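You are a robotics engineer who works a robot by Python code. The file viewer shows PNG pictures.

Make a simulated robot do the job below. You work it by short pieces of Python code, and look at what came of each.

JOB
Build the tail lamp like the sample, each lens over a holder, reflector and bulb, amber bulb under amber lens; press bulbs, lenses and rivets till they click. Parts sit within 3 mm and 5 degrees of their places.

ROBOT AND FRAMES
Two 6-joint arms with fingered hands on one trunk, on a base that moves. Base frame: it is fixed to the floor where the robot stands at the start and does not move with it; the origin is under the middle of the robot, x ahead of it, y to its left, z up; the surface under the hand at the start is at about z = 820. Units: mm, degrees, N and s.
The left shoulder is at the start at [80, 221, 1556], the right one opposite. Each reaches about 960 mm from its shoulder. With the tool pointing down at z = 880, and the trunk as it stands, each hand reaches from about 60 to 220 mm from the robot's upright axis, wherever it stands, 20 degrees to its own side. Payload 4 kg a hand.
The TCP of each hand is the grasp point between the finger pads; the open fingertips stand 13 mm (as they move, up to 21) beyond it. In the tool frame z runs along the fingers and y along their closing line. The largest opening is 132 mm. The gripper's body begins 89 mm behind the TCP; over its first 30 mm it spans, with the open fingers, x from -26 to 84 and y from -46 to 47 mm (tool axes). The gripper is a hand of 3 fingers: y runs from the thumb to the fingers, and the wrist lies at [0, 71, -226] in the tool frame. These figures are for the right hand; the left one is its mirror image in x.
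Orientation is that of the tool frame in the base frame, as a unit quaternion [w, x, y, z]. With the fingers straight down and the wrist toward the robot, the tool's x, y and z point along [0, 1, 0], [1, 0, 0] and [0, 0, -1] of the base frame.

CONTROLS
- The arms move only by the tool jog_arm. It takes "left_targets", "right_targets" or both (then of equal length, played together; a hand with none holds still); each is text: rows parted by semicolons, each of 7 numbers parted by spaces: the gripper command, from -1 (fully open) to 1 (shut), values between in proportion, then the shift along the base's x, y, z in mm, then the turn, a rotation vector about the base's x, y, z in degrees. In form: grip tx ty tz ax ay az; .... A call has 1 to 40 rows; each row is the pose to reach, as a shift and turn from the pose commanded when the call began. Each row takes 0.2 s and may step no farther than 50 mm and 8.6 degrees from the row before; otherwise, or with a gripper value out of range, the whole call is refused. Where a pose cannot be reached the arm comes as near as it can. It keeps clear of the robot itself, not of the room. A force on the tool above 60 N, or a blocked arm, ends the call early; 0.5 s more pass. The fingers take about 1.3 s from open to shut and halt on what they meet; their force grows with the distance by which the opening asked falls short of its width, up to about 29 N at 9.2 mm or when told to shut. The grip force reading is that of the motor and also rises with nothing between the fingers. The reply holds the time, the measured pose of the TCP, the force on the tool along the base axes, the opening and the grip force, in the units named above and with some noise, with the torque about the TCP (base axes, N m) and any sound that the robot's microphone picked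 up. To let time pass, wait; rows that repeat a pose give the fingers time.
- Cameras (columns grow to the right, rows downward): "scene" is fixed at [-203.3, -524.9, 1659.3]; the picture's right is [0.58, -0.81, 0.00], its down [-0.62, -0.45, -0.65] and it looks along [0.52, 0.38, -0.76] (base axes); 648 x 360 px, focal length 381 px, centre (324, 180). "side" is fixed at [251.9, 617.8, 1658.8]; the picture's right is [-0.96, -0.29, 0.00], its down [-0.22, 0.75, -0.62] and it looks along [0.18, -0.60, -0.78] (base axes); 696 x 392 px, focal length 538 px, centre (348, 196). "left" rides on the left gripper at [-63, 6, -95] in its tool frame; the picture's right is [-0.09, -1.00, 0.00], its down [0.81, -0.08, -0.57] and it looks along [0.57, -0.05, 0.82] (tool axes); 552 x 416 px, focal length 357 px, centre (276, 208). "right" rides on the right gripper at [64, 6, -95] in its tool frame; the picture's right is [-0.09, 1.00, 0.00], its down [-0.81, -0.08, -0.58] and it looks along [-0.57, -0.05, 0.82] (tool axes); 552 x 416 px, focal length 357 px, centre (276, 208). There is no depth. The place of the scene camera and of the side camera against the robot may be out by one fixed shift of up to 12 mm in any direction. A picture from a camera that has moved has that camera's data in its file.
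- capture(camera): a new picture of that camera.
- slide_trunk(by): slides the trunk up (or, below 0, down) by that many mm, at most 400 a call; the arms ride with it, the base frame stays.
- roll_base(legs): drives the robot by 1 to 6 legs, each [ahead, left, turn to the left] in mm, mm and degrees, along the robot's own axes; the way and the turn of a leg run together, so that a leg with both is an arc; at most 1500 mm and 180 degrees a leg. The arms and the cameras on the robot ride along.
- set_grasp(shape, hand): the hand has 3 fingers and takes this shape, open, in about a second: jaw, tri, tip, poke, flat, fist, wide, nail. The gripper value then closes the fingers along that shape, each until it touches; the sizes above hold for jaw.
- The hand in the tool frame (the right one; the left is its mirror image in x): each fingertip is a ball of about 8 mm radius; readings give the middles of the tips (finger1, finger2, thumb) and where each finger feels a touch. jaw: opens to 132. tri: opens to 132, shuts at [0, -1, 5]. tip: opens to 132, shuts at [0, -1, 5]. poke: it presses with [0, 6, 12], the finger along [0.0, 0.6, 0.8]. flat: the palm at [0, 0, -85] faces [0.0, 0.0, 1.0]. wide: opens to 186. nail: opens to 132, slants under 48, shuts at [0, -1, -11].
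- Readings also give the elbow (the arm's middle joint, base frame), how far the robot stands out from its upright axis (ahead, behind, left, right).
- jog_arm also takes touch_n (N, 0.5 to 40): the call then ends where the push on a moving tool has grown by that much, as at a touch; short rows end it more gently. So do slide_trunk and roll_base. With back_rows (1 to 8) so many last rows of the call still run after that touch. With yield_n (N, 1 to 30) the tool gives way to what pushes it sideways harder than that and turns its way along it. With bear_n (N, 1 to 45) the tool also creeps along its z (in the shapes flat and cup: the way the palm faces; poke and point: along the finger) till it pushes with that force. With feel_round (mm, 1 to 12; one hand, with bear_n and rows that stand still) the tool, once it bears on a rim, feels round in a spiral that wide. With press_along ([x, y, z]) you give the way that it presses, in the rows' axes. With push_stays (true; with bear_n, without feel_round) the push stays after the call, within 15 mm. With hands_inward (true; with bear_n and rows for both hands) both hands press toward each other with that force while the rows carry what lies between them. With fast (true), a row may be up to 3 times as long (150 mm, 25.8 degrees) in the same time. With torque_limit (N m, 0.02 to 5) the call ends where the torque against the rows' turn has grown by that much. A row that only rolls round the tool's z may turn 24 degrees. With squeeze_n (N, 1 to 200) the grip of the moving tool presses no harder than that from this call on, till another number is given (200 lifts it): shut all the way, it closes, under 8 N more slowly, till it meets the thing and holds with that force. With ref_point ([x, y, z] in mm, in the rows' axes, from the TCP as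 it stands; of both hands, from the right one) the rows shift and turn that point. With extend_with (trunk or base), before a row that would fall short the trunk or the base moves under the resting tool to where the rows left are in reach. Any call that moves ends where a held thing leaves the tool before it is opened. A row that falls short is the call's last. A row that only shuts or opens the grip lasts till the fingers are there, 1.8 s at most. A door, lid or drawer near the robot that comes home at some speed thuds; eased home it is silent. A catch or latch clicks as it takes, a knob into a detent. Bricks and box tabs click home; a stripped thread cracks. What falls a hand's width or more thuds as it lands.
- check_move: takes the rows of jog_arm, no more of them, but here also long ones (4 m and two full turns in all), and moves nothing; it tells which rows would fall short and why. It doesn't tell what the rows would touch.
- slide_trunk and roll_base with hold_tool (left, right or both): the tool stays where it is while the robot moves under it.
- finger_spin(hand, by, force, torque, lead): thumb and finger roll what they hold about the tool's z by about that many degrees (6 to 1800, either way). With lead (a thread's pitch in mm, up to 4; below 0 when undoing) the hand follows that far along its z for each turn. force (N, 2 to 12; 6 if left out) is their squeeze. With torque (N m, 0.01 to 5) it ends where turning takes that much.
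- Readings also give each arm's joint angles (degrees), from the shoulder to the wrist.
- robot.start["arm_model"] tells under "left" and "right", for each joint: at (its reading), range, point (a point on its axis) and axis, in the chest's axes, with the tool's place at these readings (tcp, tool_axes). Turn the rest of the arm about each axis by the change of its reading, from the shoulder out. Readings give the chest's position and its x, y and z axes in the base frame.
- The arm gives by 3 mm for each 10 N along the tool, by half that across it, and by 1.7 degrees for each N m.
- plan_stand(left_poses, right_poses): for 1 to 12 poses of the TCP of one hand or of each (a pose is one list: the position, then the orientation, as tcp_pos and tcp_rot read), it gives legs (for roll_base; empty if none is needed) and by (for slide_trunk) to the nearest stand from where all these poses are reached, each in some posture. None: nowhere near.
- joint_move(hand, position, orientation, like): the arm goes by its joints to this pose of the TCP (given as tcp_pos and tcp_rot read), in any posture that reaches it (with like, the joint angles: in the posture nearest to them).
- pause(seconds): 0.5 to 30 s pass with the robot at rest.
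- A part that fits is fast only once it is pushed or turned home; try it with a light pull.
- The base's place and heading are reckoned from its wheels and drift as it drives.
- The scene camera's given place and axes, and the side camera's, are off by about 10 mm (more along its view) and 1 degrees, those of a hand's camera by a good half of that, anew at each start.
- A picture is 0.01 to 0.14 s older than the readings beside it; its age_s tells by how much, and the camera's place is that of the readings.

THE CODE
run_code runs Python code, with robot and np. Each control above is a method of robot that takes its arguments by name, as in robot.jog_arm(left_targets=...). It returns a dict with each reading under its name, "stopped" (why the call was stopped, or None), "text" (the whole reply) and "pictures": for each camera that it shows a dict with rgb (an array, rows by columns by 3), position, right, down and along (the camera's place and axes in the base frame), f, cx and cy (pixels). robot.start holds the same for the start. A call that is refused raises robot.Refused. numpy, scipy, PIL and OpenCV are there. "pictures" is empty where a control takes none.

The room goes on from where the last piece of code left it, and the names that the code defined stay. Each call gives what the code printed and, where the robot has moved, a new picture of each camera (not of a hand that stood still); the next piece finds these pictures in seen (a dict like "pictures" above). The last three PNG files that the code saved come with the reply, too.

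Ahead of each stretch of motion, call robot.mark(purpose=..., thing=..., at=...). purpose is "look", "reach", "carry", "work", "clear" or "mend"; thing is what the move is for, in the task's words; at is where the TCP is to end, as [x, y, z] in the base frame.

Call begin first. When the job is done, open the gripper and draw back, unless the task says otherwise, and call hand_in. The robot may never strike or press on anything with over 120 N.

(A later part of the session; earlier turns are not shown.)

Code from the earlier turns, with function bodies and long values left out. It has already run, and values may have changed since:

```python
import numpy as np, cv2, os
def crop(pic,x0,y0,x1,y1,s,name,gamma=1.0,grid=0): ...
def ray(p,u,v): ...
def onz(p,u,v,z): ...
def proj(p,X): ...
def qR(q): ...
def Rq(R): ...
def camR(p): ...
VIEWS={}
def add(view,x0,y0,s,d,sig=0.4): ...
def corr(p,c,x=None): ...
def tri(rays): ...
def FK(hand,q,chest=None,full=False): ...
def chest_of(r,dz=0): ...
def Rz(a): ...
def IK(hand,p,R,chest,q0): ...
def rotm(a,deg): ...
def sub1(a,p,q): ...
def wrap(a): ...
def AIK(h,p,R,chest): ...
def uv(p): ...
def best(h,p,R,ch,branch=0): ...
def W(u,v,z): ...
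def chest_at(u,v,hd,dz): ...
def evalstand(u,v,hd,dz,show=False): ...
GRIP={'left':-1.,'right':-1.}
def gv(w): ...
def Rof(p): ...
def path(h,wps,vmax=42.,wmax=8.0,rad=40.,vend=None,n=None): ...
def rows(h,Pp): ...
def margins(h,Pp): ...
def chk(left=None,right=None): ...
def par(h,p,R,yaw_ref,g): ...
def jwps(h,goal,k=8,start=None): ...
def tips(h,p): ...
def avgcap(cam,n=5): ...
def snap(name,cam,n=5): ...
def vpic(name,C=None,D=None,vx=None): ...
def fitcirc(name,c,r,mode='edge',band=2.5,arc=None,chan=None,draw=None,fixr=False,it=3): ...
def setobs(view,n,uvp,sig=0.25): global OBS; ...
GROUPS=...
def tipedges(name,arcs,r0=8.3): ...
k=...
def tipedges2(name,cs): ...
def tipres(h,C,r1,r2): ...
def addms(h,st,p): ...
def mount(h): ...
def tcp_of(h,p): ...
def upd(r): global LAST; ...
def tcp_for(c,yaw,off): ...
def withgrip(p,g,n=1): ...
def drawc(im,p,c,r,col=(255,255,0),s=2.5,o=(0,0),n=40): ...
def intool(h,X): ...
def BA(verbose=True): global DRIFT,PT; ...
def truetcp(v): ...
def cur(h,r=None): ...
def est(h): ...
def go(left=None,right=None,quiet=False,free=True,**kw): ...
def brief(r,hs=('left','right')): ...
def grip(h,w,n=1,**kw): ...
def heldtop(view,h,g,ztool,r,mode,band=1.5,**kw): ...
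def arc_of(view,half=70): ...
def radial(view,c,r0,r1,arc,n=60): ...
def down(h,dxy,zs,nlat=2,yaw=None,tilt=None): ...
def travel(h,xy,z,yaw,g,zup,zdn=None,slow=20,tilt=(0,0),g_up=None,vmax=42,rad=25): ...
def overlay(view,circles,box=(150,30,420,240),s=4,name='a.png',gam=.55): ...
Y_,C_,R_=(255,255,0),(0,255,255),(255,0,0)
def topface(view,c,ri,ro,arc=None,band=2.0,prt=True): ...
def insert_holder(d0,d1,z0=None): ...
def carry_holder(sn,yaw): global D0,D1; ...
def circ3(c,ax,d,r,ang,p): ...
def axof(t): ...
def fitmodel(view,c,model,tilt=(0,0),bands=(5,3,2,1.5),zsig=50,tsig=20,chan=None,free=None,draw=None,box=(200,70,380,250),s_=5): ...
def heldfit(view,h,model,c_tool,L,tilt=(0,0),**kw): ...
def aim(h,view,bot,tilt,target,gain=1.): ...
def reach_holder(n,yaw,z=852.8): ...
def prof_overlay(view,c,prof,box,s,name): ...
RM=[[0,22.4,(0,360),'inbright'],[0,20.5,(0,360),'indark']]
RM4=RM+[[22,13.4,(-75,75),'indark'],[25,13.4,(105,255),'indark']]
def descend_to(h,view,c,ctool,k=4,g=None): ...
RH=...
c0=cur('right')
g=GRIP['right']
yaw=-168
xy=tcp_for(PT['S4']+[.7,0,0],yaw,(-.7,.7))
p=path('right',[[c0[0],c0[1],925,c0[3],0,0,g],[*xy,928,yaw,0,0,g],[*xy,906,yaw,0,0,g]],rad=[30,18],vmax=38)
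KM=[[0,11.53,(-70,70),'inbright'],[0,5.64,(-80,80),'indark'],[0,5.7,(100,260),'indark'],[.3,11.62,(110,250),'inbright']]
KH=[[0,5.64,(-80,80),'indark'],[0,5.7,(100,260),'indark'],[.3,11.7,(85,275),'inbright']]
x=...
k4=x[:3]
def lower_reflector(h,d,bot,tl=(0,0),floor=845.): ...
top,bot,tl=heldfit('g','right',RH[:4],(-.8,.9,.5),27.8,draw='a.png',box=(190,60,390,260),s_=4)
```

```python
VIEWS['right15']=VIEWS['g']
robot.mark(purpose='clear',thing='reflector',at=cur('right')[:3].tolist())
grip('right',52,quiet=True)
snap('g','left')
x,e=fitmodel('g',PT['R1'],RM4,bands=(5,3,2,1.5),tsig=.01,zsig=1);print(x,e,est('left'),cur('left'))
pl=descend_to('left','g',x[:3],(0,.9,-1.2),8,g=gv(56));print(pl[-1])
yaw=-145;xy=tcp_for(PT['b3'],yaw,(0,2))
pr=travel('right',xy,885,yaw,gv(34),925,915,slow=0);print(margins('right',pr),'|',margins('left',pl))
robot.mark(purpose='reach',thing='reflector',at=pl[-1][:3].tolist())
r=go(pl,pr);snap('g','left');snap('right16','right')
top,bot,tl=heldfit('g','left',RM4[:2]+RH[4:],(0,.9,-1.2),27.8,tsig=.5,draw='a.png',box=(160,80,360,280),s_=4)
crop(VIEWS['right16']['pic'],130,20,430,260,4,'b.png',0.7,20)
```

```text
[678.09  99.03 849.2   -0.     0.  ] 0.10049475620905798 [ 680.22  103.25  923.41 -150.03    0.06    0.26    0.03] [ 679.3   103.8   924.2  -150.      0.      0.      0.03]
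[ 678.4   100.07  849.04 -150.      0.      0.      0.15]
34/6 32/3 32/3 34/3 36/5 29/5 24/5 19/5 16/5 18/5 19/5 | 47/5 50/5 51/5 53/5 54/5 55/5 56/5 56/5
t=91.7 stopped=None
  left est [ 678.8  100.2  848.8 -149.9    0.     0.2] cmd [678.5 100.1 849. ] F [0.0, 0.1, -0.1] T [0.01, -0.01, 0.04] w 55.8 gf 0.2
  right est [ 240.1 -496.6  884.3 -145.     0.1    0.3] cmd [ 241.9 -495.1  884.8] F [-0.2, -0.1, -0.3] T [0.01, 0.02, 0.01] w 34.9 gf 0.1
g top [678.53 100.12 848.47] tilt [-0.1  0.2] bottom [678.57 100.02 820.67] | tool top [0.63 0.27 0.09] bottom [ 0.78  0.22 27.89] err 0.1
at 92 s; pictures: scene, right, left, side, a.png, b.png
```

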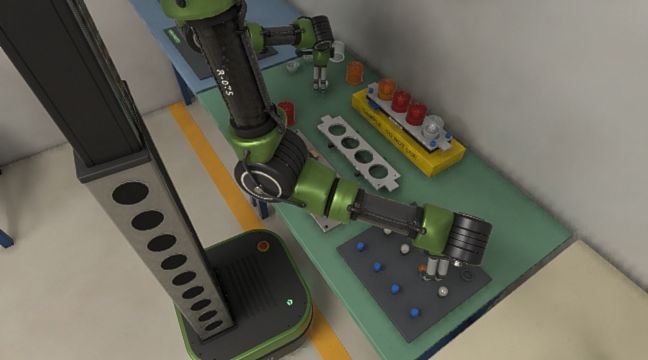

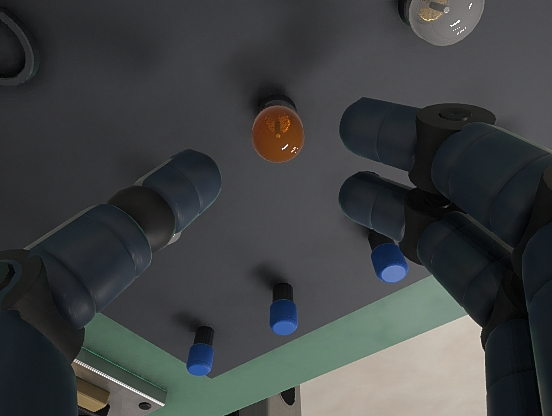

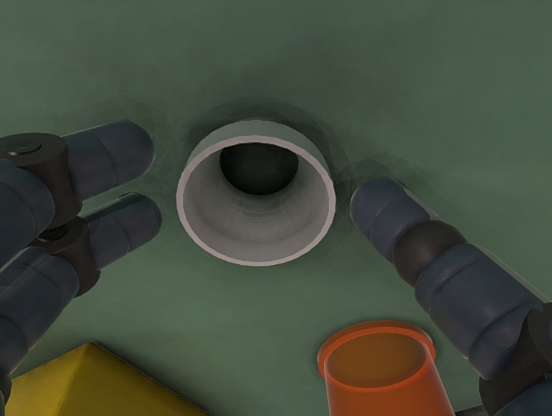

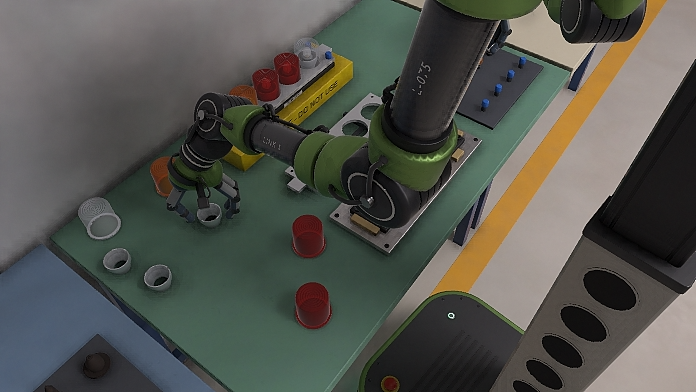

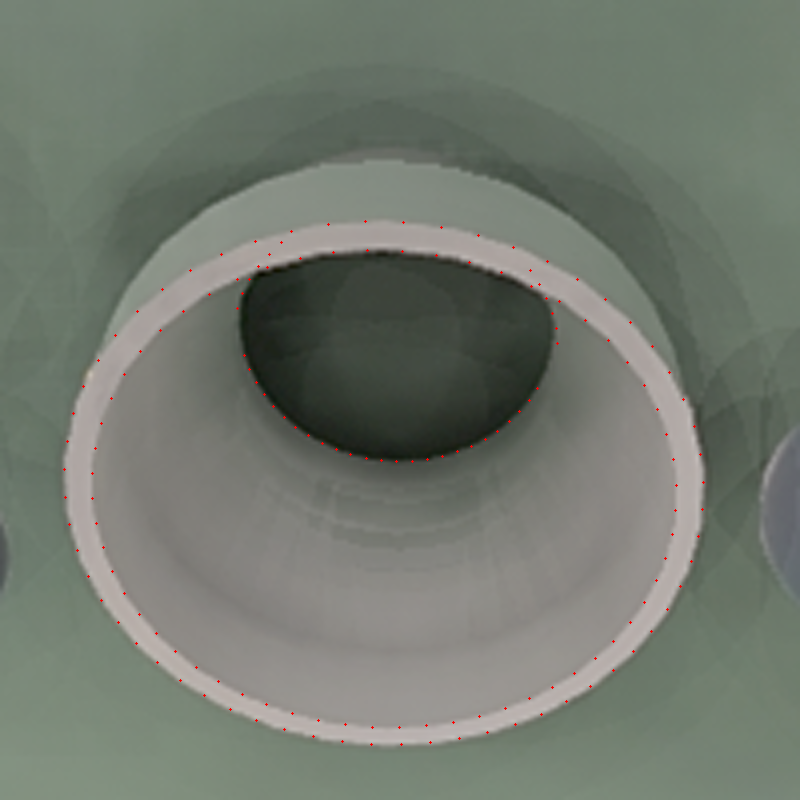

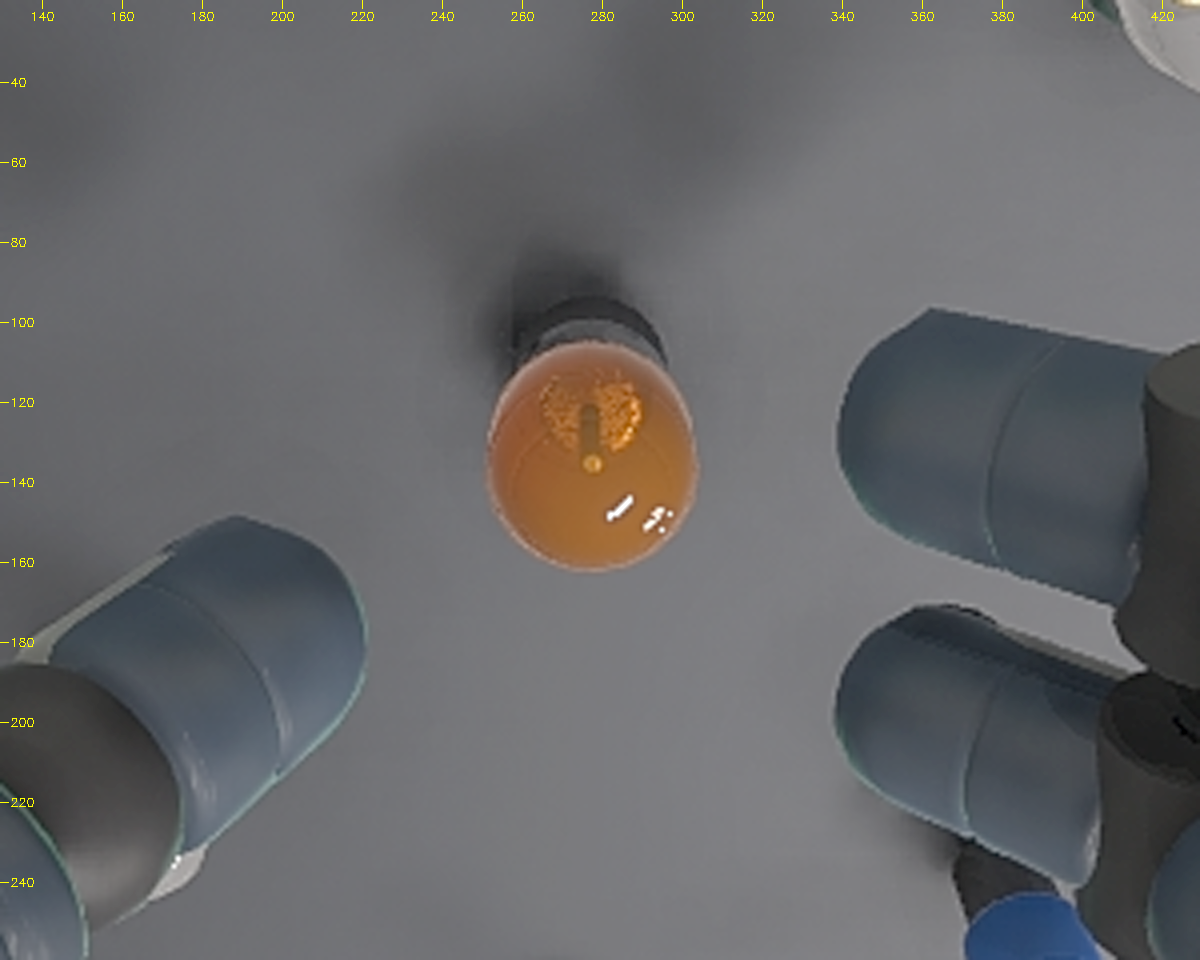

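```python
VIEWS['left4']=VIEWS['g']
def carry_reflector(i,yaw,name):
    global top,bot,tl,k
    h='left'
    robot.mark(purpose='reach',thing='reflector',at=cur(h)[:3].tolist())
    r=grip(h,36.5,squeeze_n=7)
    if not(33<r['left_width']<45 and r['left_gripper_force']>2.5): print('BAD GRIP');return
    c0=cur(h);g=GRIP[h];Sx=PT['S%d'%i]; xy=tcp_for(Sx+[.5,0,0],yaw,(.3,.7))
    p=path(h,[[c0[0],c0[1],932,c0[3],0,0,g],[*xy,932,yaw,0,0,g],[*xy,907,yaw,0,0,g]],rad=[30,20],vmax=40)
    t=robot.check_move(left_targets=rows(h,p))['text'].split('\n')[0];print(margins(h,p),t)
    if not t.startswith('every'): return
    robot.mark(purpose='carry',thing='reflector',at=[*xy,872])
    r=go(left=p); snap('g',h);VIEWS[name]=VIEWS['g']
    top,bot,tl=heldfit('g',h,RH,(.3,.7,0),27.8)
    k,e=fitmodel('g',np.r_[Sx[:2],871.3],KH[:2]+[[.3,11.7,(100,260),'inbright']],bands=(6,4,2,1.5),tsig=.01,zsig=.01);k=k[:3];print(k,e,'shift',(k-bot)[:2])
    overlay('g',[(k,5.67,Y_),(k,11.6,Y_),(top,22.4,R_),(bot,13.67,R_)],(160,70,360,280),4.5,'a.png')
carry_reflector(3,-198,'left5')
```

```text
t=92.9 stopped=None
  left est [ 679.    99.9  848.8 -149.9    0.1    0.2] cmd [678.5 100.1 849. ] F [-0.6, -0.1, 0.4] T [-0.02, -0.01, 0.01] w 39.9 gf 6.9
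   > left_mean force: [-0.09, 0.01, 0.01]
   > left_touch: [[-8.2, 21.1, 4.4], [8.5, 23.2, 5.5], [0.7, -21.1, 3.6]]
   > right_mean force: [0.04, -0.05, 0.03]
55/5 50/5 45/5 44/5 43/5 43/5 42/5 40/5 39/5 38/5 36/5 35/5 34/5 33/5 35/5 36/5 every row is in reach
t=96.6 stopped=None
  left est [ 319.4 -137.6  905.7 -197.9    0.3   -0. ] cmd [ 319.2 -136.5  906.7] F [0.3, -0.3, -0.3] T [0.02, 0.01, -0.01] w 38.9 gf 6.6
   > left_touch: [[-8.0, 20.5, 4.8], [9.1, 21.8, 5.7], [0.4, -20.8, 4.4]]
g top [ 317.1  -137.12  904.87] tilt [-0.8  0.3] bottom [ 317.47 -137.26  877.08] | tool top [ 0.58  1.92 -0.17] bottom [ 0.75  1.48 27.63] err 0.11
[ 317.49 -138.03  871.3 ] 0.667992481869013 shift [ 0.02 -0.77]
at 97 s; pictures: scene, left, side, a.png
```

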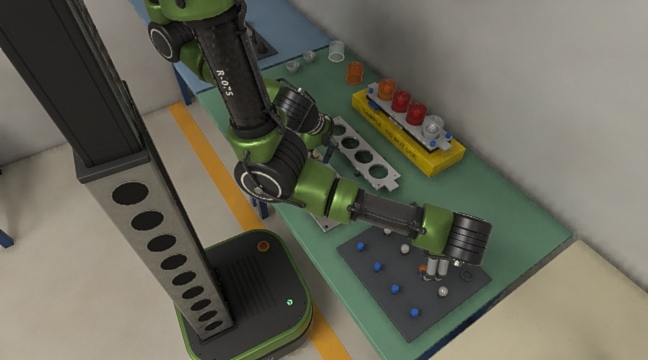

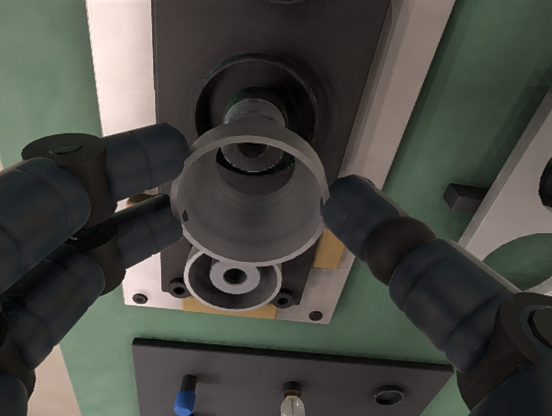

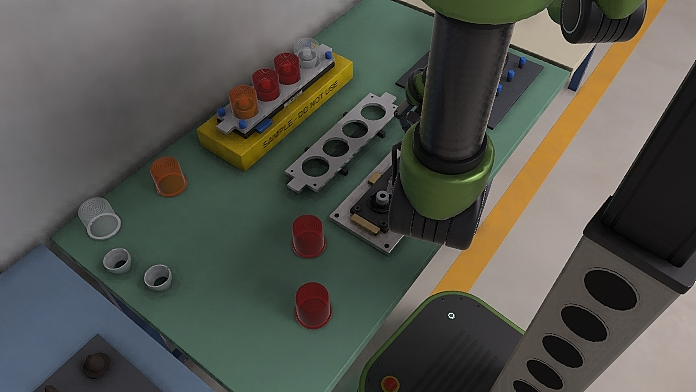

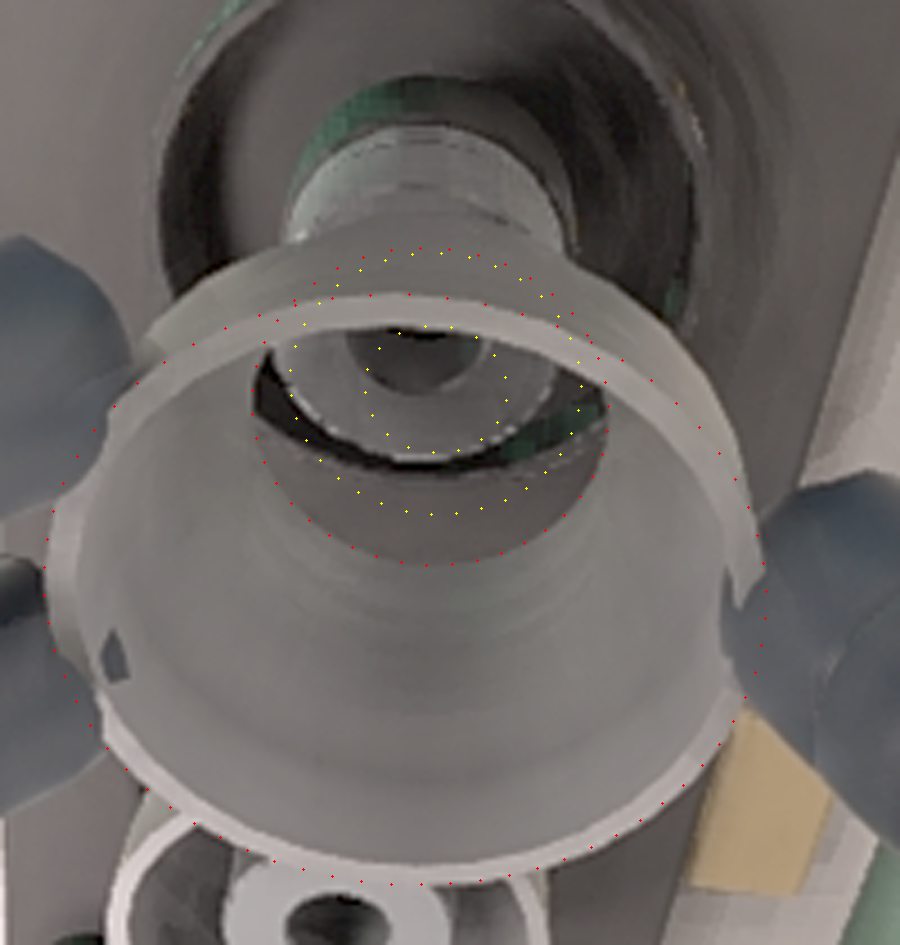

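```python
KL=[[0,5.7,(110,250),'indark'],[.3,11.7,(110,250),'inbright'],[9.7,12,(-50,50),'valley']]
def best_fit(view,c,model,span=3.,step=1.5,**kw):
    res=[]
    for a in np.arange(-span,span+.1,step):
        for b in np.arange(-span,span+.1,step):
            x,e=fitmodel(view,np.array(c)+[a,b,0],model,bands=(3,2),**kw); res.append((e,x))
    res.sort(key=lambda t:t[0]); return res[0][1],res[0][0]
c=onz(vpic('g'),253.3,143.3,870.5);print(c)
for zs in (.01,3):
    k,e=fitmodel('g',c,KL,bands=(4,2,1.5),tsig=.01,zsig=zs);k=k[:3];print(k,e)
k4,e=fitmodel('g',onz(vpic('g'),234.5,275.5,k[2]),KH[:2]+[[.3,11.62,(90,270),'inbright']],bands=(4,2,1.5),tsig=.01,zsig=.01);print(k4,e,k4[:3]+PT['S3']-PT['S4'])
print('shift',(k-bot)[:2])
overlay('g',[(k,5.67,Y_),(k,11.6,Y_),(k-[0,0,9.7],12,C_),(k4[:3],5.67,Y_),(k4[:3],11.6,Y_),(bot,13.67,R_)],(100,70,360,330),4,'a.png')
```

```text
[ 317.41 -132.97  870.5 ]
[ 317.24 -133.2   870.5 ] 0.2630161875245711
[ 318.26 -130.14  875.97] 0.30143204843139815
[ 294.83 -190.95  875.97   -0.     -0.  ] 0.4797325388166284 [ 319.92 -127.63  876.04]
shift [0.79 7.12]
at 97 s; pictures: a.png
```

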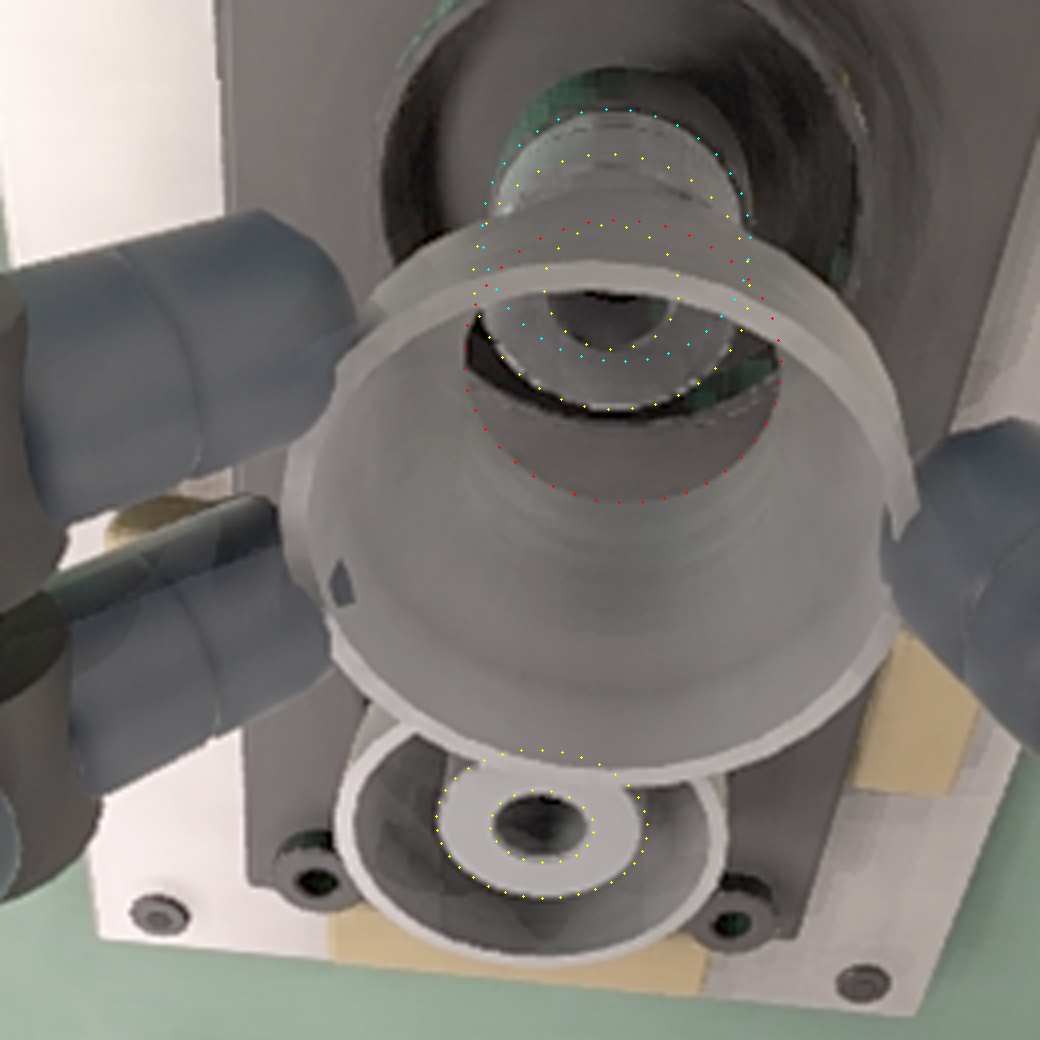

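```python
k,e=fitmodel('g',c,KL[:2],bands=(3,2,1.5),tsig=.01,zsig=.01);print(k,e)
setobs('left5','K3',proj(vpic('g'),k[:3]),.5)
add('left5',100,70,4,dict(F1=(863,985),F2=(160,916),H3=(733,922),H4=(319,878),K4=(539,826)),.4)
add('left5',0,0,1,dict(M1=(452.5,371),M2=(133,345.5)),1.0)
GROUPS.append(['K1','K2','K3','K4'])
setobs('right14','H4',(398.22,58.13));add('right14',0,0,1,dict(F2=(491,16),H1=(90.5,371),H2=(168,392)),.7)
setobs('right6','H1',(176.15,33.96));setobs('right8','S3',(468.2,46.9),.5)
for v in ('right15',):
    for i in (2,3,4):
        x,e=fitmodel(v,np.r_[PT['S%d'%i][:2],871.3],KM,bands=(6,4,2,1.5),tsig=.01,zsig=.01);print(v,i,x[:3],e);setobs(v,'K%d'%i,proj(vpic(v),x[:3]),.4)
    a=fitcirc(v,PT['H4'],3.6,'indark',1.5);print(a);setobs(v,'H4',a[3])
    add(v,0,0,1,dict(F2=(539.5,33)),.7)
x,e=fitmodel('left4',PT['R1'],RM,bands=(7,4,2,1.5),tsig=.01,zsig=.01);setobs('left4','R1',proj(vpic('left4'),x[:3]))
BA(2)
top,bot,tl=heldfit('left5','left',RH,(.3,.7,0),27.8);print('shift',(PT['K3']-bot))
```

```text
[ 317.23 -133.12  870.5     0.      0.  ] 0.25164097104813704
right15 2 [343.   -73.66 871.3 ] 0.5595762495297594
right15 3 [ 318.3  -136.02  871.3 ] 0.3154017478064781
right15 4 [ 293.54 -199.18  871.3 ] 0.36044979275623523
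(array([ 251.88, -223.29,  848.97]), np.float64(3.6034193502080587), 0.04998605080931684, array([426.98,  87.13]))
left [ 4.31 -3.15 13.59 -0.61  0.63 -0.05]
right [-1.37  6.27 12.99  0.03 -0.24 -0.05]
drift [-1.42  1.   -0.88]
left0 world shift [-0.25  0.12 -0.22] [-0.    0.04 -0.03]
left1 world shift [ 0.51 -0.41  0.89] [-0.15  0.    0.01]
left2 world shift [-0.18  0.04 -0.05] [ 0.02 -0.03  0.02]
left3 world shift [-0.3   0.27 -0.88] [ 0.1  -0.02 -0.02]
left4 world shift [0.32 0.15 0.02] [-0.    0.02 -0.  ]
left5 world shift [ 0.59 -0.54  0.72] [-0.06  0.07  0.02]
right0 world shift [-0.09  0.12 -0.15] [ 0.03 -0.01 -0.02]
right1 world shift [-0.06  0.1   0.1 ] [-0.02  0.02  0.03]
right14 world shift [-0.71  0.4  -0.49] [0.01 0.   0.03]
right15 world shift [-0.24 -0.55  0.1 ] [0.06 0.08 0.01]
right2 world shift [0.25 0.08 0.21] [-0.09 -0.01 -0.03]
right3 world shift [ 0.32  0.29 -0.13] [-0.01 -0.01 -0.02]
right4 world shift [-0.4  -0.06  0.36] [ 0.04 -0.   -0.03]
right5 world shift [ 0.75 -0.3  -0.62] [ 0.02 -0.04  0.02]
right6 world shift [0.38 0.21 0.04] [ 0.02 -0.02 -0.01]
right8 world shift [-0.55  0.67  0.16] [-0.05 -0.02  0.02]
B1 564.4 -44.5 842.8; B2 508.4 -22.5 842.8; B3 460.7 -306.6 842.8; B4 404.9 -284.6 842.7; C1 578.6 -40.3 842.8; C2 500.8 -9.4 842.7; F1 322.7 -283.2 833.8; F2 214.7 -240.8 833.7; F3 447.6 33.0 833.8; F4 339.8 75.7 833.8; H1 410.5 15.8 848.4; H2 354.8 38.1 848.4; H3 307.1 -245.7 848.4; H4 251.2 -223.7 848.3; Ha 331.8 -410.2 854.7; Ha2 318.7 -376.1 854.7; Hb 319.7 -473.9 854.7; Hc 315.9 -550.7 854.7; Hd 214.7 -443.4 854.7; K1 368.1 -8.4 869.6; K2 343.1 -71.8 869.6; K3 318.2 -134.8 869.7; K4 293.0 -198.8 869.7; L1 481.6 100.7 880.0; L2 431.7 231.0 880.0; La 795.0 39.8 880.0; Lc 872.4 167.4 880.0; M1 422.3 -388.1 827.4; M2 182.1 -293.4 827.5; M3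 82.6 -543.4 827.4; M4 322.2 -637.3 827.4; N1 366.8 -407.4 832.9; R1 679.0 100.9 849.5; R2 707.7 250.6 849.4; R3 794.0 239.0 849.5; R4 555.7 -480.6 849.5; S1 368.1 -9.1 856.6; S2 343.3 -72.4 856.5; S3 318.0 -135.9 856.6; S4 292.9 -199.1 856.5; T1 561.9 -8.4 842.9; T2 534.7 2.7 842.7; b1 287.9 -376.3 850.7; b1f 287.8 -376.1 851.5; b2 264.2 -436.2 850.7; b3 240.8 -495.7 850.7; b4 217.2 -554.7 850.6; r1 208.6 -345.1 849.0; r1t 208.7 -345.1 855.1; r2 185.0 -405.0 849.0; r3 161.5 -464.3 849.0; r4 138.2 -523.4 849.0
rms 0.42 []
left5 top [ 318.21 -137.96  905.86] tilt [-0.8  0.4] bottom [ 318.62 -138.14  878.06] | tool top [ 0.63  1.49 -0.38] bottom [ 0.79  1.05 27.42] err 0.1
shift [-0.45  3.31 -8.4 ]
at 97 s; pictures: none, as the robot has not moved
```

```python
def lower_reflector(h,d,bot,tl=(0,0),floor=844.):
    z=cur(h)[2]-bot[2]
    zs=[bot[2]-1.5]+[b for b in (874,871.5,869,866,862.5,859.5,857,855,852,849,846.5,845,843.5,842,840.5) if b<bot[2]-2.5]
    robot.mark(purpose='carry',thing='reflector',at=[*(cur(h)[:2]+d),z+floor])
    r=go(**{h:down(h,d,z+np.array(zs),tilt=(tl[1],-tl[0]))},touch_n=3);snap('g',h)
    t,b,_=heldfit('g',h,RH[:4],(0,.9,0),27.8)
    k,e=fitmodel('g',t-[0,0,1.5],KM[1:],bands=(6,4,2,1.5),tsig=.01,draw='a.png',box=(160,70,390,280),s_=3.5);print('holder',k[:3],e)
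    return r
r=lower_reflector('left',np.array([-.45,3.1]),bot)
```

```text
t=99.3 stopped=stopped in row 11 (left hand): the force on the tool changed by as much as was asked; the commanded pose now lies on the row's line, as far along as the tool got
  left est [ 319.3 -133.8  883.5 -198.     0.4    0. ] cmd [ 319.3 -133.8  883.5] F [0.2, -0.1, 0.2] T [-0.02, -0.02, -0.01] w 38.9 gf 7.4
   > left_touch: [[-7.8, 20.3, 4.6], [9.2, 22.0, 5.3], [0.5, -20.8, 4.1]]
   > stopped in row 11 (left hand): the force on the tool changed by as much as was asked; the commanded pose now lies on the row's line, as far along as the tool got
g top [ 318.01 -133.45  883.85] tilt [-1.1 -0.5] bottom [ 318.57 -133.22  856.06] | tool top [ 0.62  1.46 -0.48] bottom [ 0.39  0.94 27.32] err 0.1
holder [ 320.69 -124.78  894.6 ] 0.5716128486763645
at 99 s; pictures: scene, left, side, a.png
```

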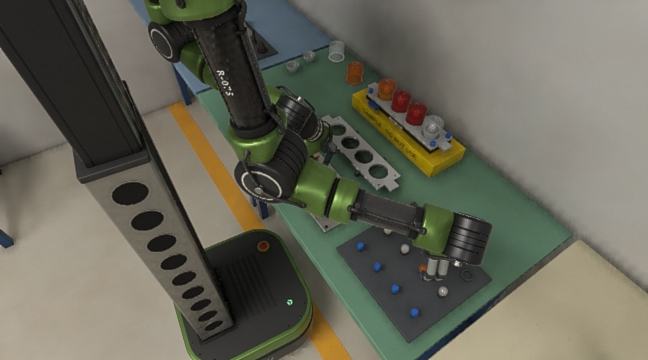

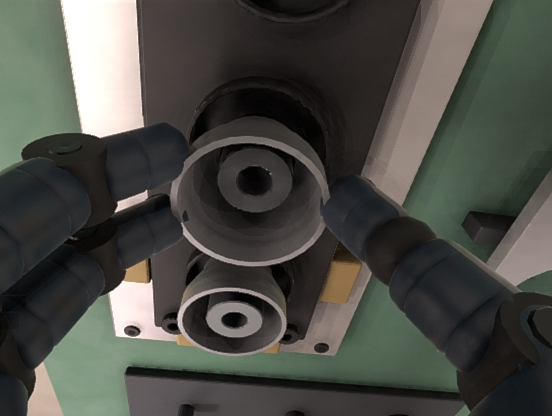

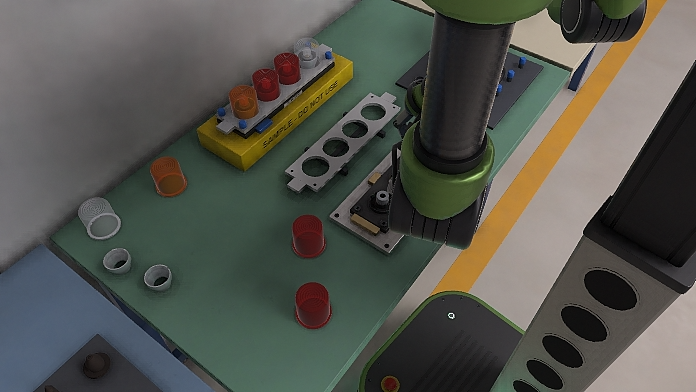

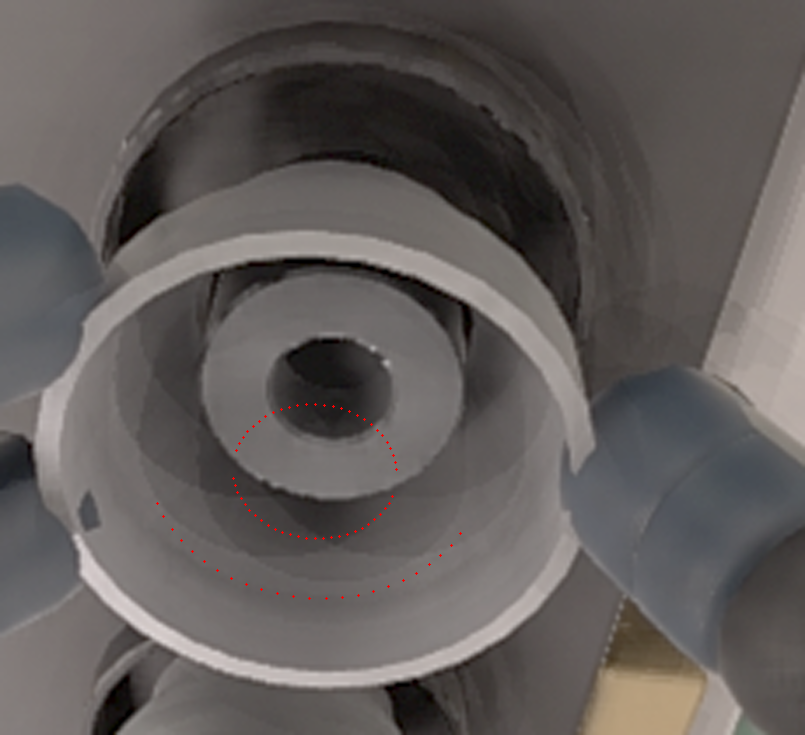

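```python
def holder_in(view,n,z=870.3,model=None,zsig=.01):
    return best_fit(view,np.r_[PT[n][:2],z],KM if model is None else model,span=3,step=2,tsig=.01,zsig=zsig)
top,bot,tl=heldfit('g','left',RH[:4],(0,.9,0),27.8)
for zs in (.01,5):
    k,e=holder_in('g','K3',zsig=zs);print(k[:3],e,(k[:3]-bot))
k4,e=holder_in('g','K4');print(k4,e,k4[:3]+PT['S3']-PT['S4'])
```

```text
g top [ 318.01 -133.45  883.85] tilt [-1.1 -0.5] bottom [ 318.57 -133.22  856.06] | tool top [ 0.62  1.46 -0.48] bottom [ 0.39  0.94 27.32] err 0.1
[ 318.79 -132.82  870.3 ] 0.3525180898378173 [ 0.22  0.4  14.24]
[ 318.97 -132.35  871.16] 0.1950059569694742 [ 0.4   0.86 15.1 ]
[ 293.91 -197.27  870.3     0.      0.  ] 0.1706868771133016 [ 319.09 -134.06  870.42]
at 99 s; pictures: none, as the robot has not moved
```

```python
def finish_reflector(h,d,bot,tn=4.5):
    z=cur(h)[2]-bot[2]
    zs=[bot[2]+.3,bot[2]-.7]+[b for b in (854,852,849,846.5,845,843.5,842,840.5) if b<bot[2]-1.5]
    r=go(**{h:down(h,d,z+np.array(zs))},touch_n=tn);snap('g',h)
    return heldfit('g',h,RH[:4],(0,.9,0),27.8,draw='a.png',box=(160,70,390,280),s_=3)
top,bot,tl=finish_reflector('left',np.array([.3,.6]),bot)
```

```text
t=101.8 stopped=stopped in row 10 (left hand): the force on the tool changed by as much as was asked; the commanded pose now lies on the row's line, as far along as the tool got
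  left est [ 319.4 -133.   871.7 -197.9    0.3    0.1] cmd [ 319.4 -133.   871.7] F [-1.3, 0.2, 0.6] T [0.0, 0.04, -0.02] w 38.9 gf 6.6
   > left_touch: [[-8.7, 20.2, 5.6], [8.6, 21.7, 5.3], [-0.7, -20.7, 4.7]]
   > stopped in row 10 (left hand): the force on the tool changed by as much as was asked; the commanded pose now lies on the row's line, as far along as the tool got
g top [ 317.42 -132.95  871.48] tilt [-0.2  0.3] bottom [ 317.53 -133.08  843.68] | tool top [ 0.57  1.31 -0.59] bottom [ 0.79  1.09 27.21] err 0.1
at 102 s; pictures: scene, left, side, a.png
```

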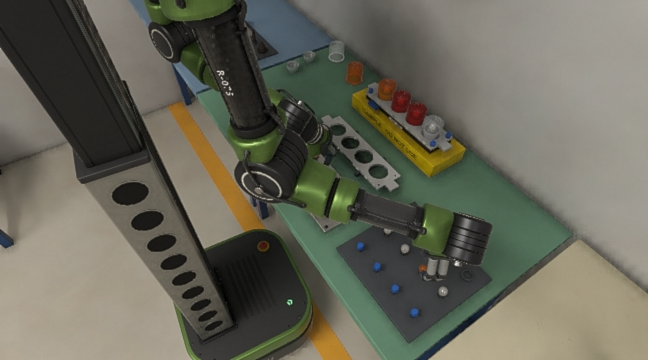

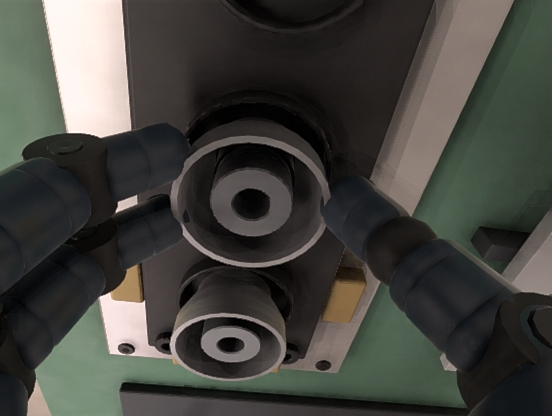

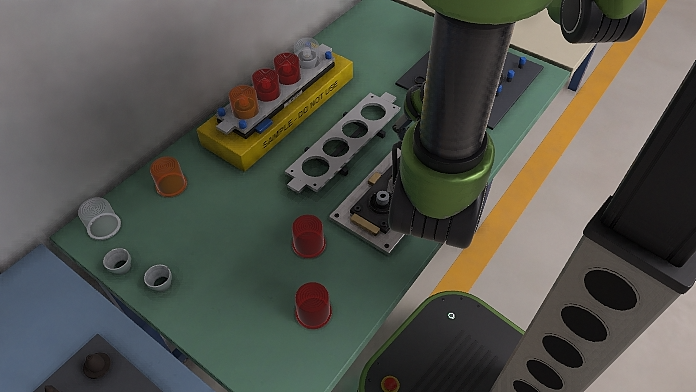

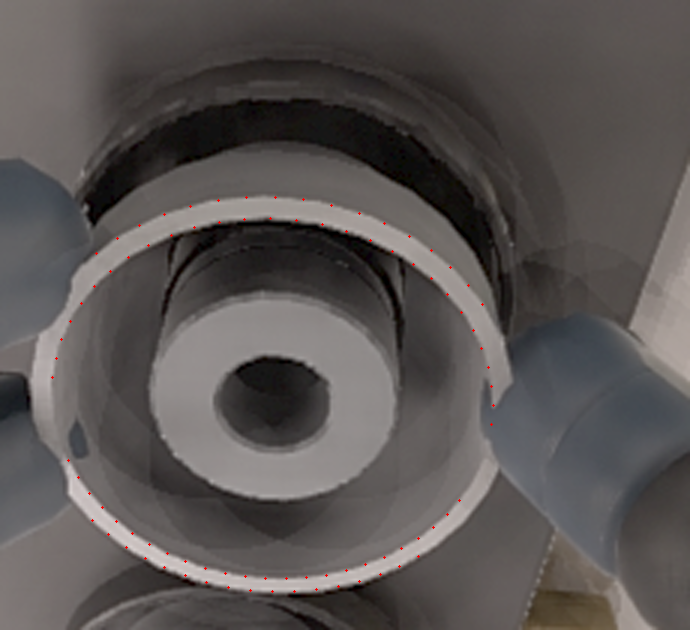

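```python
VIEWS['left6']=VIEWS['g']
def reach_reflector(n,yaw):
    h='left'
    robot.mark(purpose='clear',thing='reflector',at=cur(h)[:3].tolist())
    grip(h,52,quiet=True)
    xy=tcp_for(PT[n],yaw,(0,1))
    p=travel(h,xy,885,yaw,gv(56),930,925,slow=0)
    t=robot.check_move(left_targets=rows(h,p))['text'].split('\n')[0];print(margins(h,p),t)
    if not t.startswith('every'): return
    robot.mark(purpose='reach',thing='reflector',at=[*xy,849])
    r=go(left=p);snap('g',h);VIEWS['pre'+n]=VIEWS['g']
    x,e=best_fit('g',PT[n],RM,span=4,step=2,tsig=.01,zsig=1);x,e=fitmodel('g',x[:3],RM,bands=(2,1.5),tsig=.01);print(x,e,PT[n])
    if e>.3 or abs(x[2]-849.5)>3: return
    r=go(left=descend_to(h,'g',x[:3],(0,1.,-1.3),5));snap('g',h)
    heldfit('g',h,RM4[:2]+RH[4:],(0,.9,-1.2),27.8,tsig=.5,draw='a.png',box=(160,80,360,280),s_=3)
reach_reflector('R2',-152)
```

```text
39/5 35/5 34/5 36/5 38/5 39/3 38/3 37/3 37/3 38/3 39/6 35/6 32/6 30/6 28/6 29/6 31/6 31/6 every row is in reach
t=107.0 stopped=None
  left est [ 708.   251.1  886.2 -152.1   -0.    -0.2] cmd [708.4 251.1 885.3] F [-0.6, 0.4, 0.2] T [0.02, 0.01, -0.02] w 56.0 gf 0.1
[707.27 250.52 848.52  -0.    -0.  ] 0.10081016840775606 [707.69 250.59 849.43]
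t=108.3 stopped=None
  left est [ 709.4  250.5  847.  -152.2    0.    -0.3] cmd [708.8 250.4 847. ] F [-0.3, 0.8, 0.0] T [0.01, 0.0, 0.0] w 56.0 gf 0.0
g top [708.85 251.23 848.43] tilt [-0.1  0.1] bottom [708.9  251.19 820.63] | tool top [-0.49  0.51 -1.97] bottom [-0.49  0.6  25.83] err 0.1
at 108 s; pictures: scene, left, side, a.png
```

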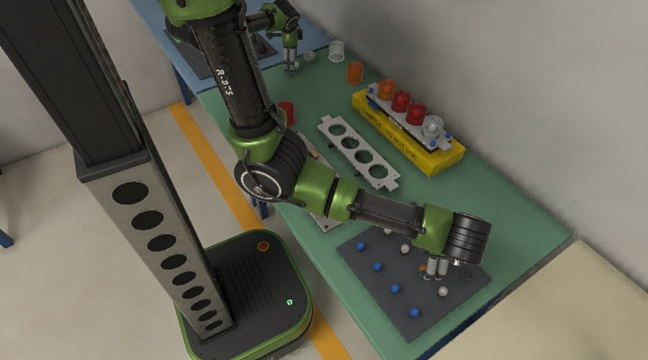

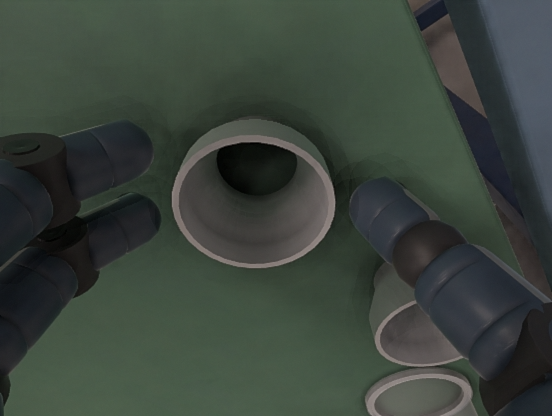

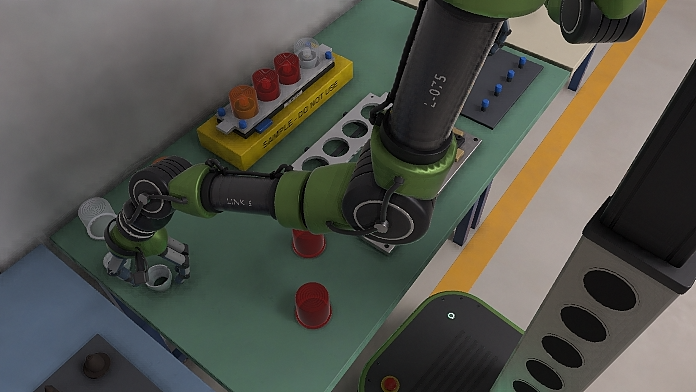

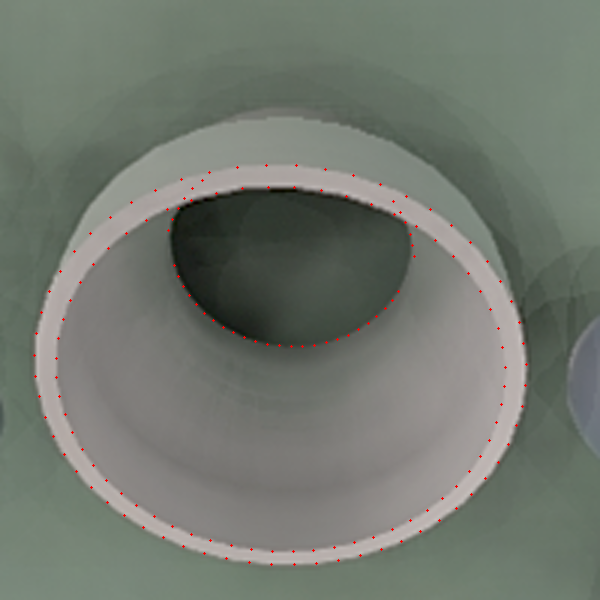

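```python
LOFF=np.array([.3,2.0,0])
def carry_reflector(i,yaw,name,zt):
    global top,bot,tl,k
    h='left'
    robot.mark(purpose='reach',thing='reflector',at=cur(h)[:3].tolist())
    r=grip(h,36.5,squeeze_n=7,quiet=True);print(r['left_width'],r['left_gripper_force'],r.get('left_touch'))
    if not(33<r['left_width']<45 and r['left_gripper_force']>2.5): print('BAD GRIP');return
    c0=cur(h);g=GRIP[h];Sx=PT['S%d'%i]+LOFF; xy=tcp_for(Sx,yaw,(.3,1))
    p=path(h,[[c0[0],c0[1],930,c0[3],0,0,g],[*xy,930,yaw,0,0,g],[*xy,876+27.8+zt,yaw,0,0,g]],rad=[30,20],vmax=40)
    t=robot.check_move(left_targets=rows(h,p))['text'].split('\n')[0];print(margins(h,p),t)
    if not t.startswith('every'): return
    robot.mark(purpose='carry',thing='reflector',at=[*xy,872])
    r=go(left=p); snap('g',h);VIEWS[name]=VIEWS['g']
    top,bot,tl=heldfit('g',h,RH,(.3,1,zt),27.8)
    k,e=best_fit('g',np.r_[Sx[:2],870.4],KL[:2],span=3,step=2,tsig=.01,zsig=.01);k=k[:3];print(k,e,'shift',(k-bot)[:2])
    k2,e=best_fit('g',np.r_[(PT['S%d'%(i+1)]+LOFF)[:2],870.4],KH,span=3,step=2,tsig=.01,zsig=.01);k2=k2[:3];print('by neighbour',k2+PT['S%d'%i]-PT['S%d'%(i+1)],e)
    overlay('g',[(k,5.67,Y_),(k,11.6,Y_),(k2,5.67,Y_),(k2,11.6,Y_),(top,22.4,R_),(bot,13.67,R_)],(160,80,360,320),4,'a.png')
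carry_reflector(2,-196,'left7',-2)
```

```text
41.0 6.6 [[-7.2, 22.0, 4.4], [8.6, 22.5, 4.7], [-1.0, -20.7, 3.0]]
34/6 31/6 28/6 28/6 29/6 31/6 34/6 37/3 36/3 35/3 35/3 35/3 36/3 38/3 36/5 38/5 39/5 every row is in reach
t=113.4 stopped=None
  left est [ 345.3  -70.   902.7 -196.1    0.    -0.1] cmd [344.8 -70.3 902. ] F [-0.2, -1.0, 0.3] T [0.0, 0.01, 0.02] w 39.9 gf 6.8
   > left_touch: [[-7.9, 22.0, 4.8], [9.3, 21.6, 4.8], [-1.0, -21.5, 3.6]]
g top [344.34 -68.87 904.31] tilt [-0.4 -0.3] bottom [344.51 -68.75 876.51] | tool top [-0.59  1.53 -2.31] bottom [-0.73  1.47 25.49] err 0.19
[343.84 -71.12 870.4 ] 0.3440343240812992 shift [-0.67 -2.38]
by neighbour [344.51 -70.53 870.32] 0.17745846203495544
at 113 s; pictures: scene, left, side, a.png
```

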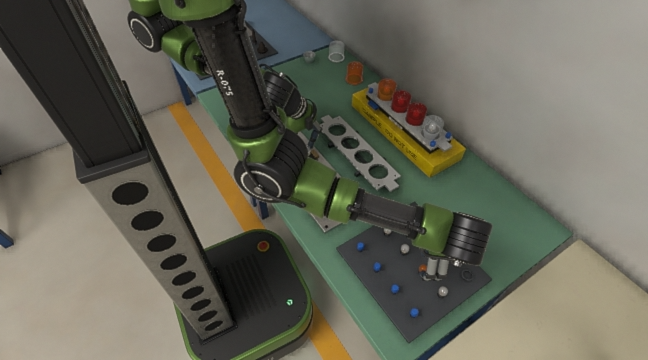

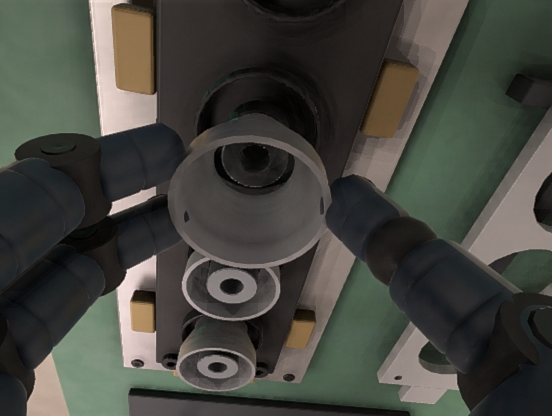

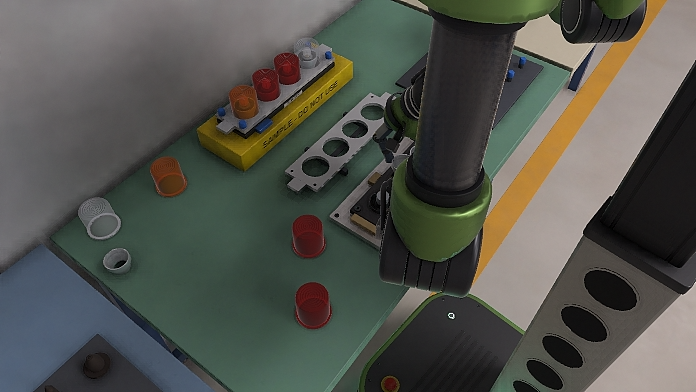

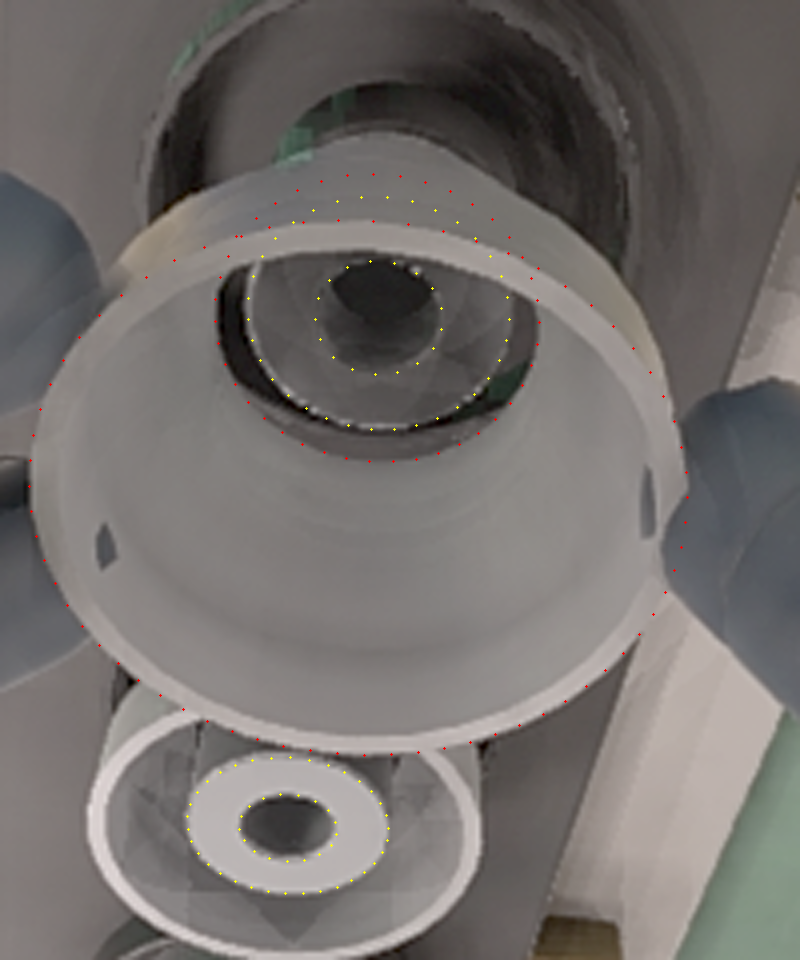

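```python
def lower_reflector(h,d,bot,n,tl=(0,0),floor=844.):
    z=cur(h)[2]-bot[2]
    zs=[bot[2]-1.5]+[b for b in (873.5,871.5,869,866,862.5,859.5,857.5,856,854.5,852,849,846.5,845,843.5,842,840.5) if b<bot[2]-2.5]
    robot.mark(purpose='carry',thing='reflector',at=[*(cur(h)[:2]+d),z+floor])
    r=go(**{h:down(h,d,z+np.array(zs),tilt=(tl[1],-tl[0]))},touch_n=4.5);snap('g',h)
    t,b,_=heldfit('g',h,RH[:4],(0,.9,-1),27.8)
    k,e=best_fit('g',np.r_[t[:2],870.4],KM,span=2,step=2,tsig=.01,zsig=3);print('holder',k[:3],e,k[:3]-b)
    return t,b
top,bot=lower_reflector('left',np.array([-.45,-2.1]),bot,2)
```

```text
t=117.3 stopped=stopped in row 17 (left hand): the force on the tool changed by as much as was asked; the commanded pose now lies on the row's line, as far along as the tool got
  left est [ 343.4  -72.1  870.5 -196.1    0.    -0.1] cmd [343.4 -72.1 870.5] F [0.4, 0.5, 2.1] T [0.01, -0.02, -0.01] w 39.9 gf 7.1
   > left_touch: [[-8.4, 22.5, 5.1], [8.8, 21.2, 5.2], [-1.2, -20.7, 3.8]]
   > stopped in row 17 (left hand): the force on the tool changed by as much as was asked; the commanded pose now lies on the row's line, as far along as the tool got
g top [342.1  -70.78 873.7 ] tilt [-0.1  0.2] bottom [342.14 -70.88 845.9 ] | tool top [-0.77  1.48 -2.74] bottom [-0.64  1.47 25.06] err 0.1
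holder [342.32 -69.75 872.07] 0.15253062364608655 [ 0.17  1.14 26.17]
at 117 s; pictures: scene, left, side
```

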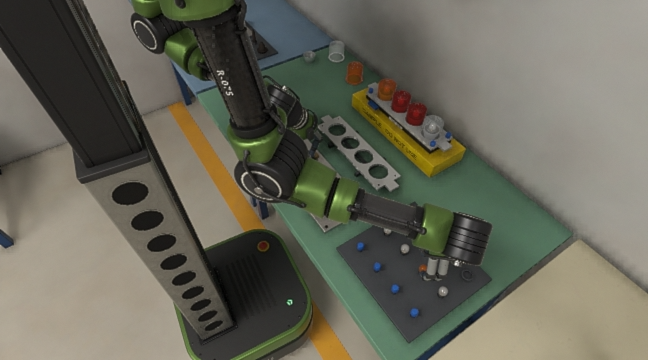

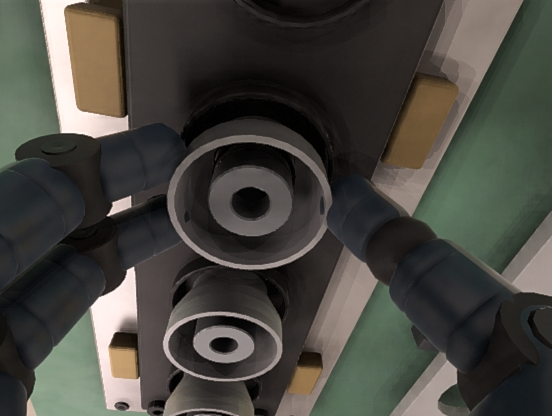

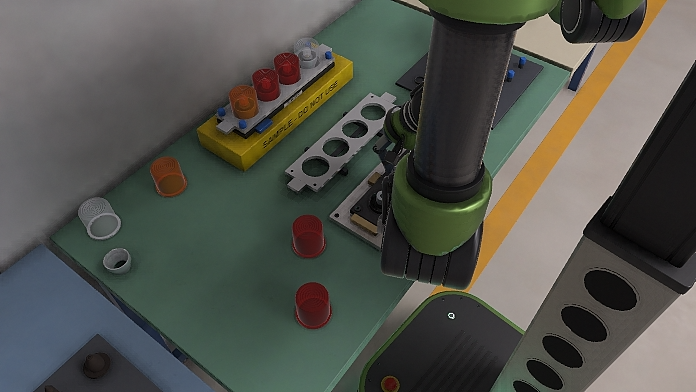

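```python
VIEWS['left8']=VIEWS['g']
reach_reflector('R3',-150)
```

```text
42/5 38/5 38/5 38/3 37/3 37/3 38/3 39/3 39/6 36/6 34/6 32/6 31/6 31/6 32/6 34/6 37/6 38/6 every row is in reach
t=122.6 stopped=None
  left est [ 794.4  239.7  883.7 -149.8   -0.3    0.4] cmd [794.7 239.5 884.7] F [0.0, 0.2, 0.6] T [0.03, 0.01, 0.01] w 56.1 gf 0.0
[793.79 238.09 848.95   0.     0.  ] 0.09843771410065061 [793.95 238.95 849.46]
t=124.2 stopped=None
  left est [ 796.8  238.1  849.3 -149.9   -0.3    0.2] cmd [795.5 238.1 848.9] F [0.0, 0.6, 0.9] T [-0.07, 0.0, -0.02] w 56.1 gf 0.1
g top [795.72 237.36 849.49] tilt [-0.1  0.1] bottom [795.75 237.3  821.69] | tool top [-0.84  1.69 -0.54] bottom [-0.85  1.51 27.25] err 0.1
at 124 s; pictures: scene, left, side, a.png
```

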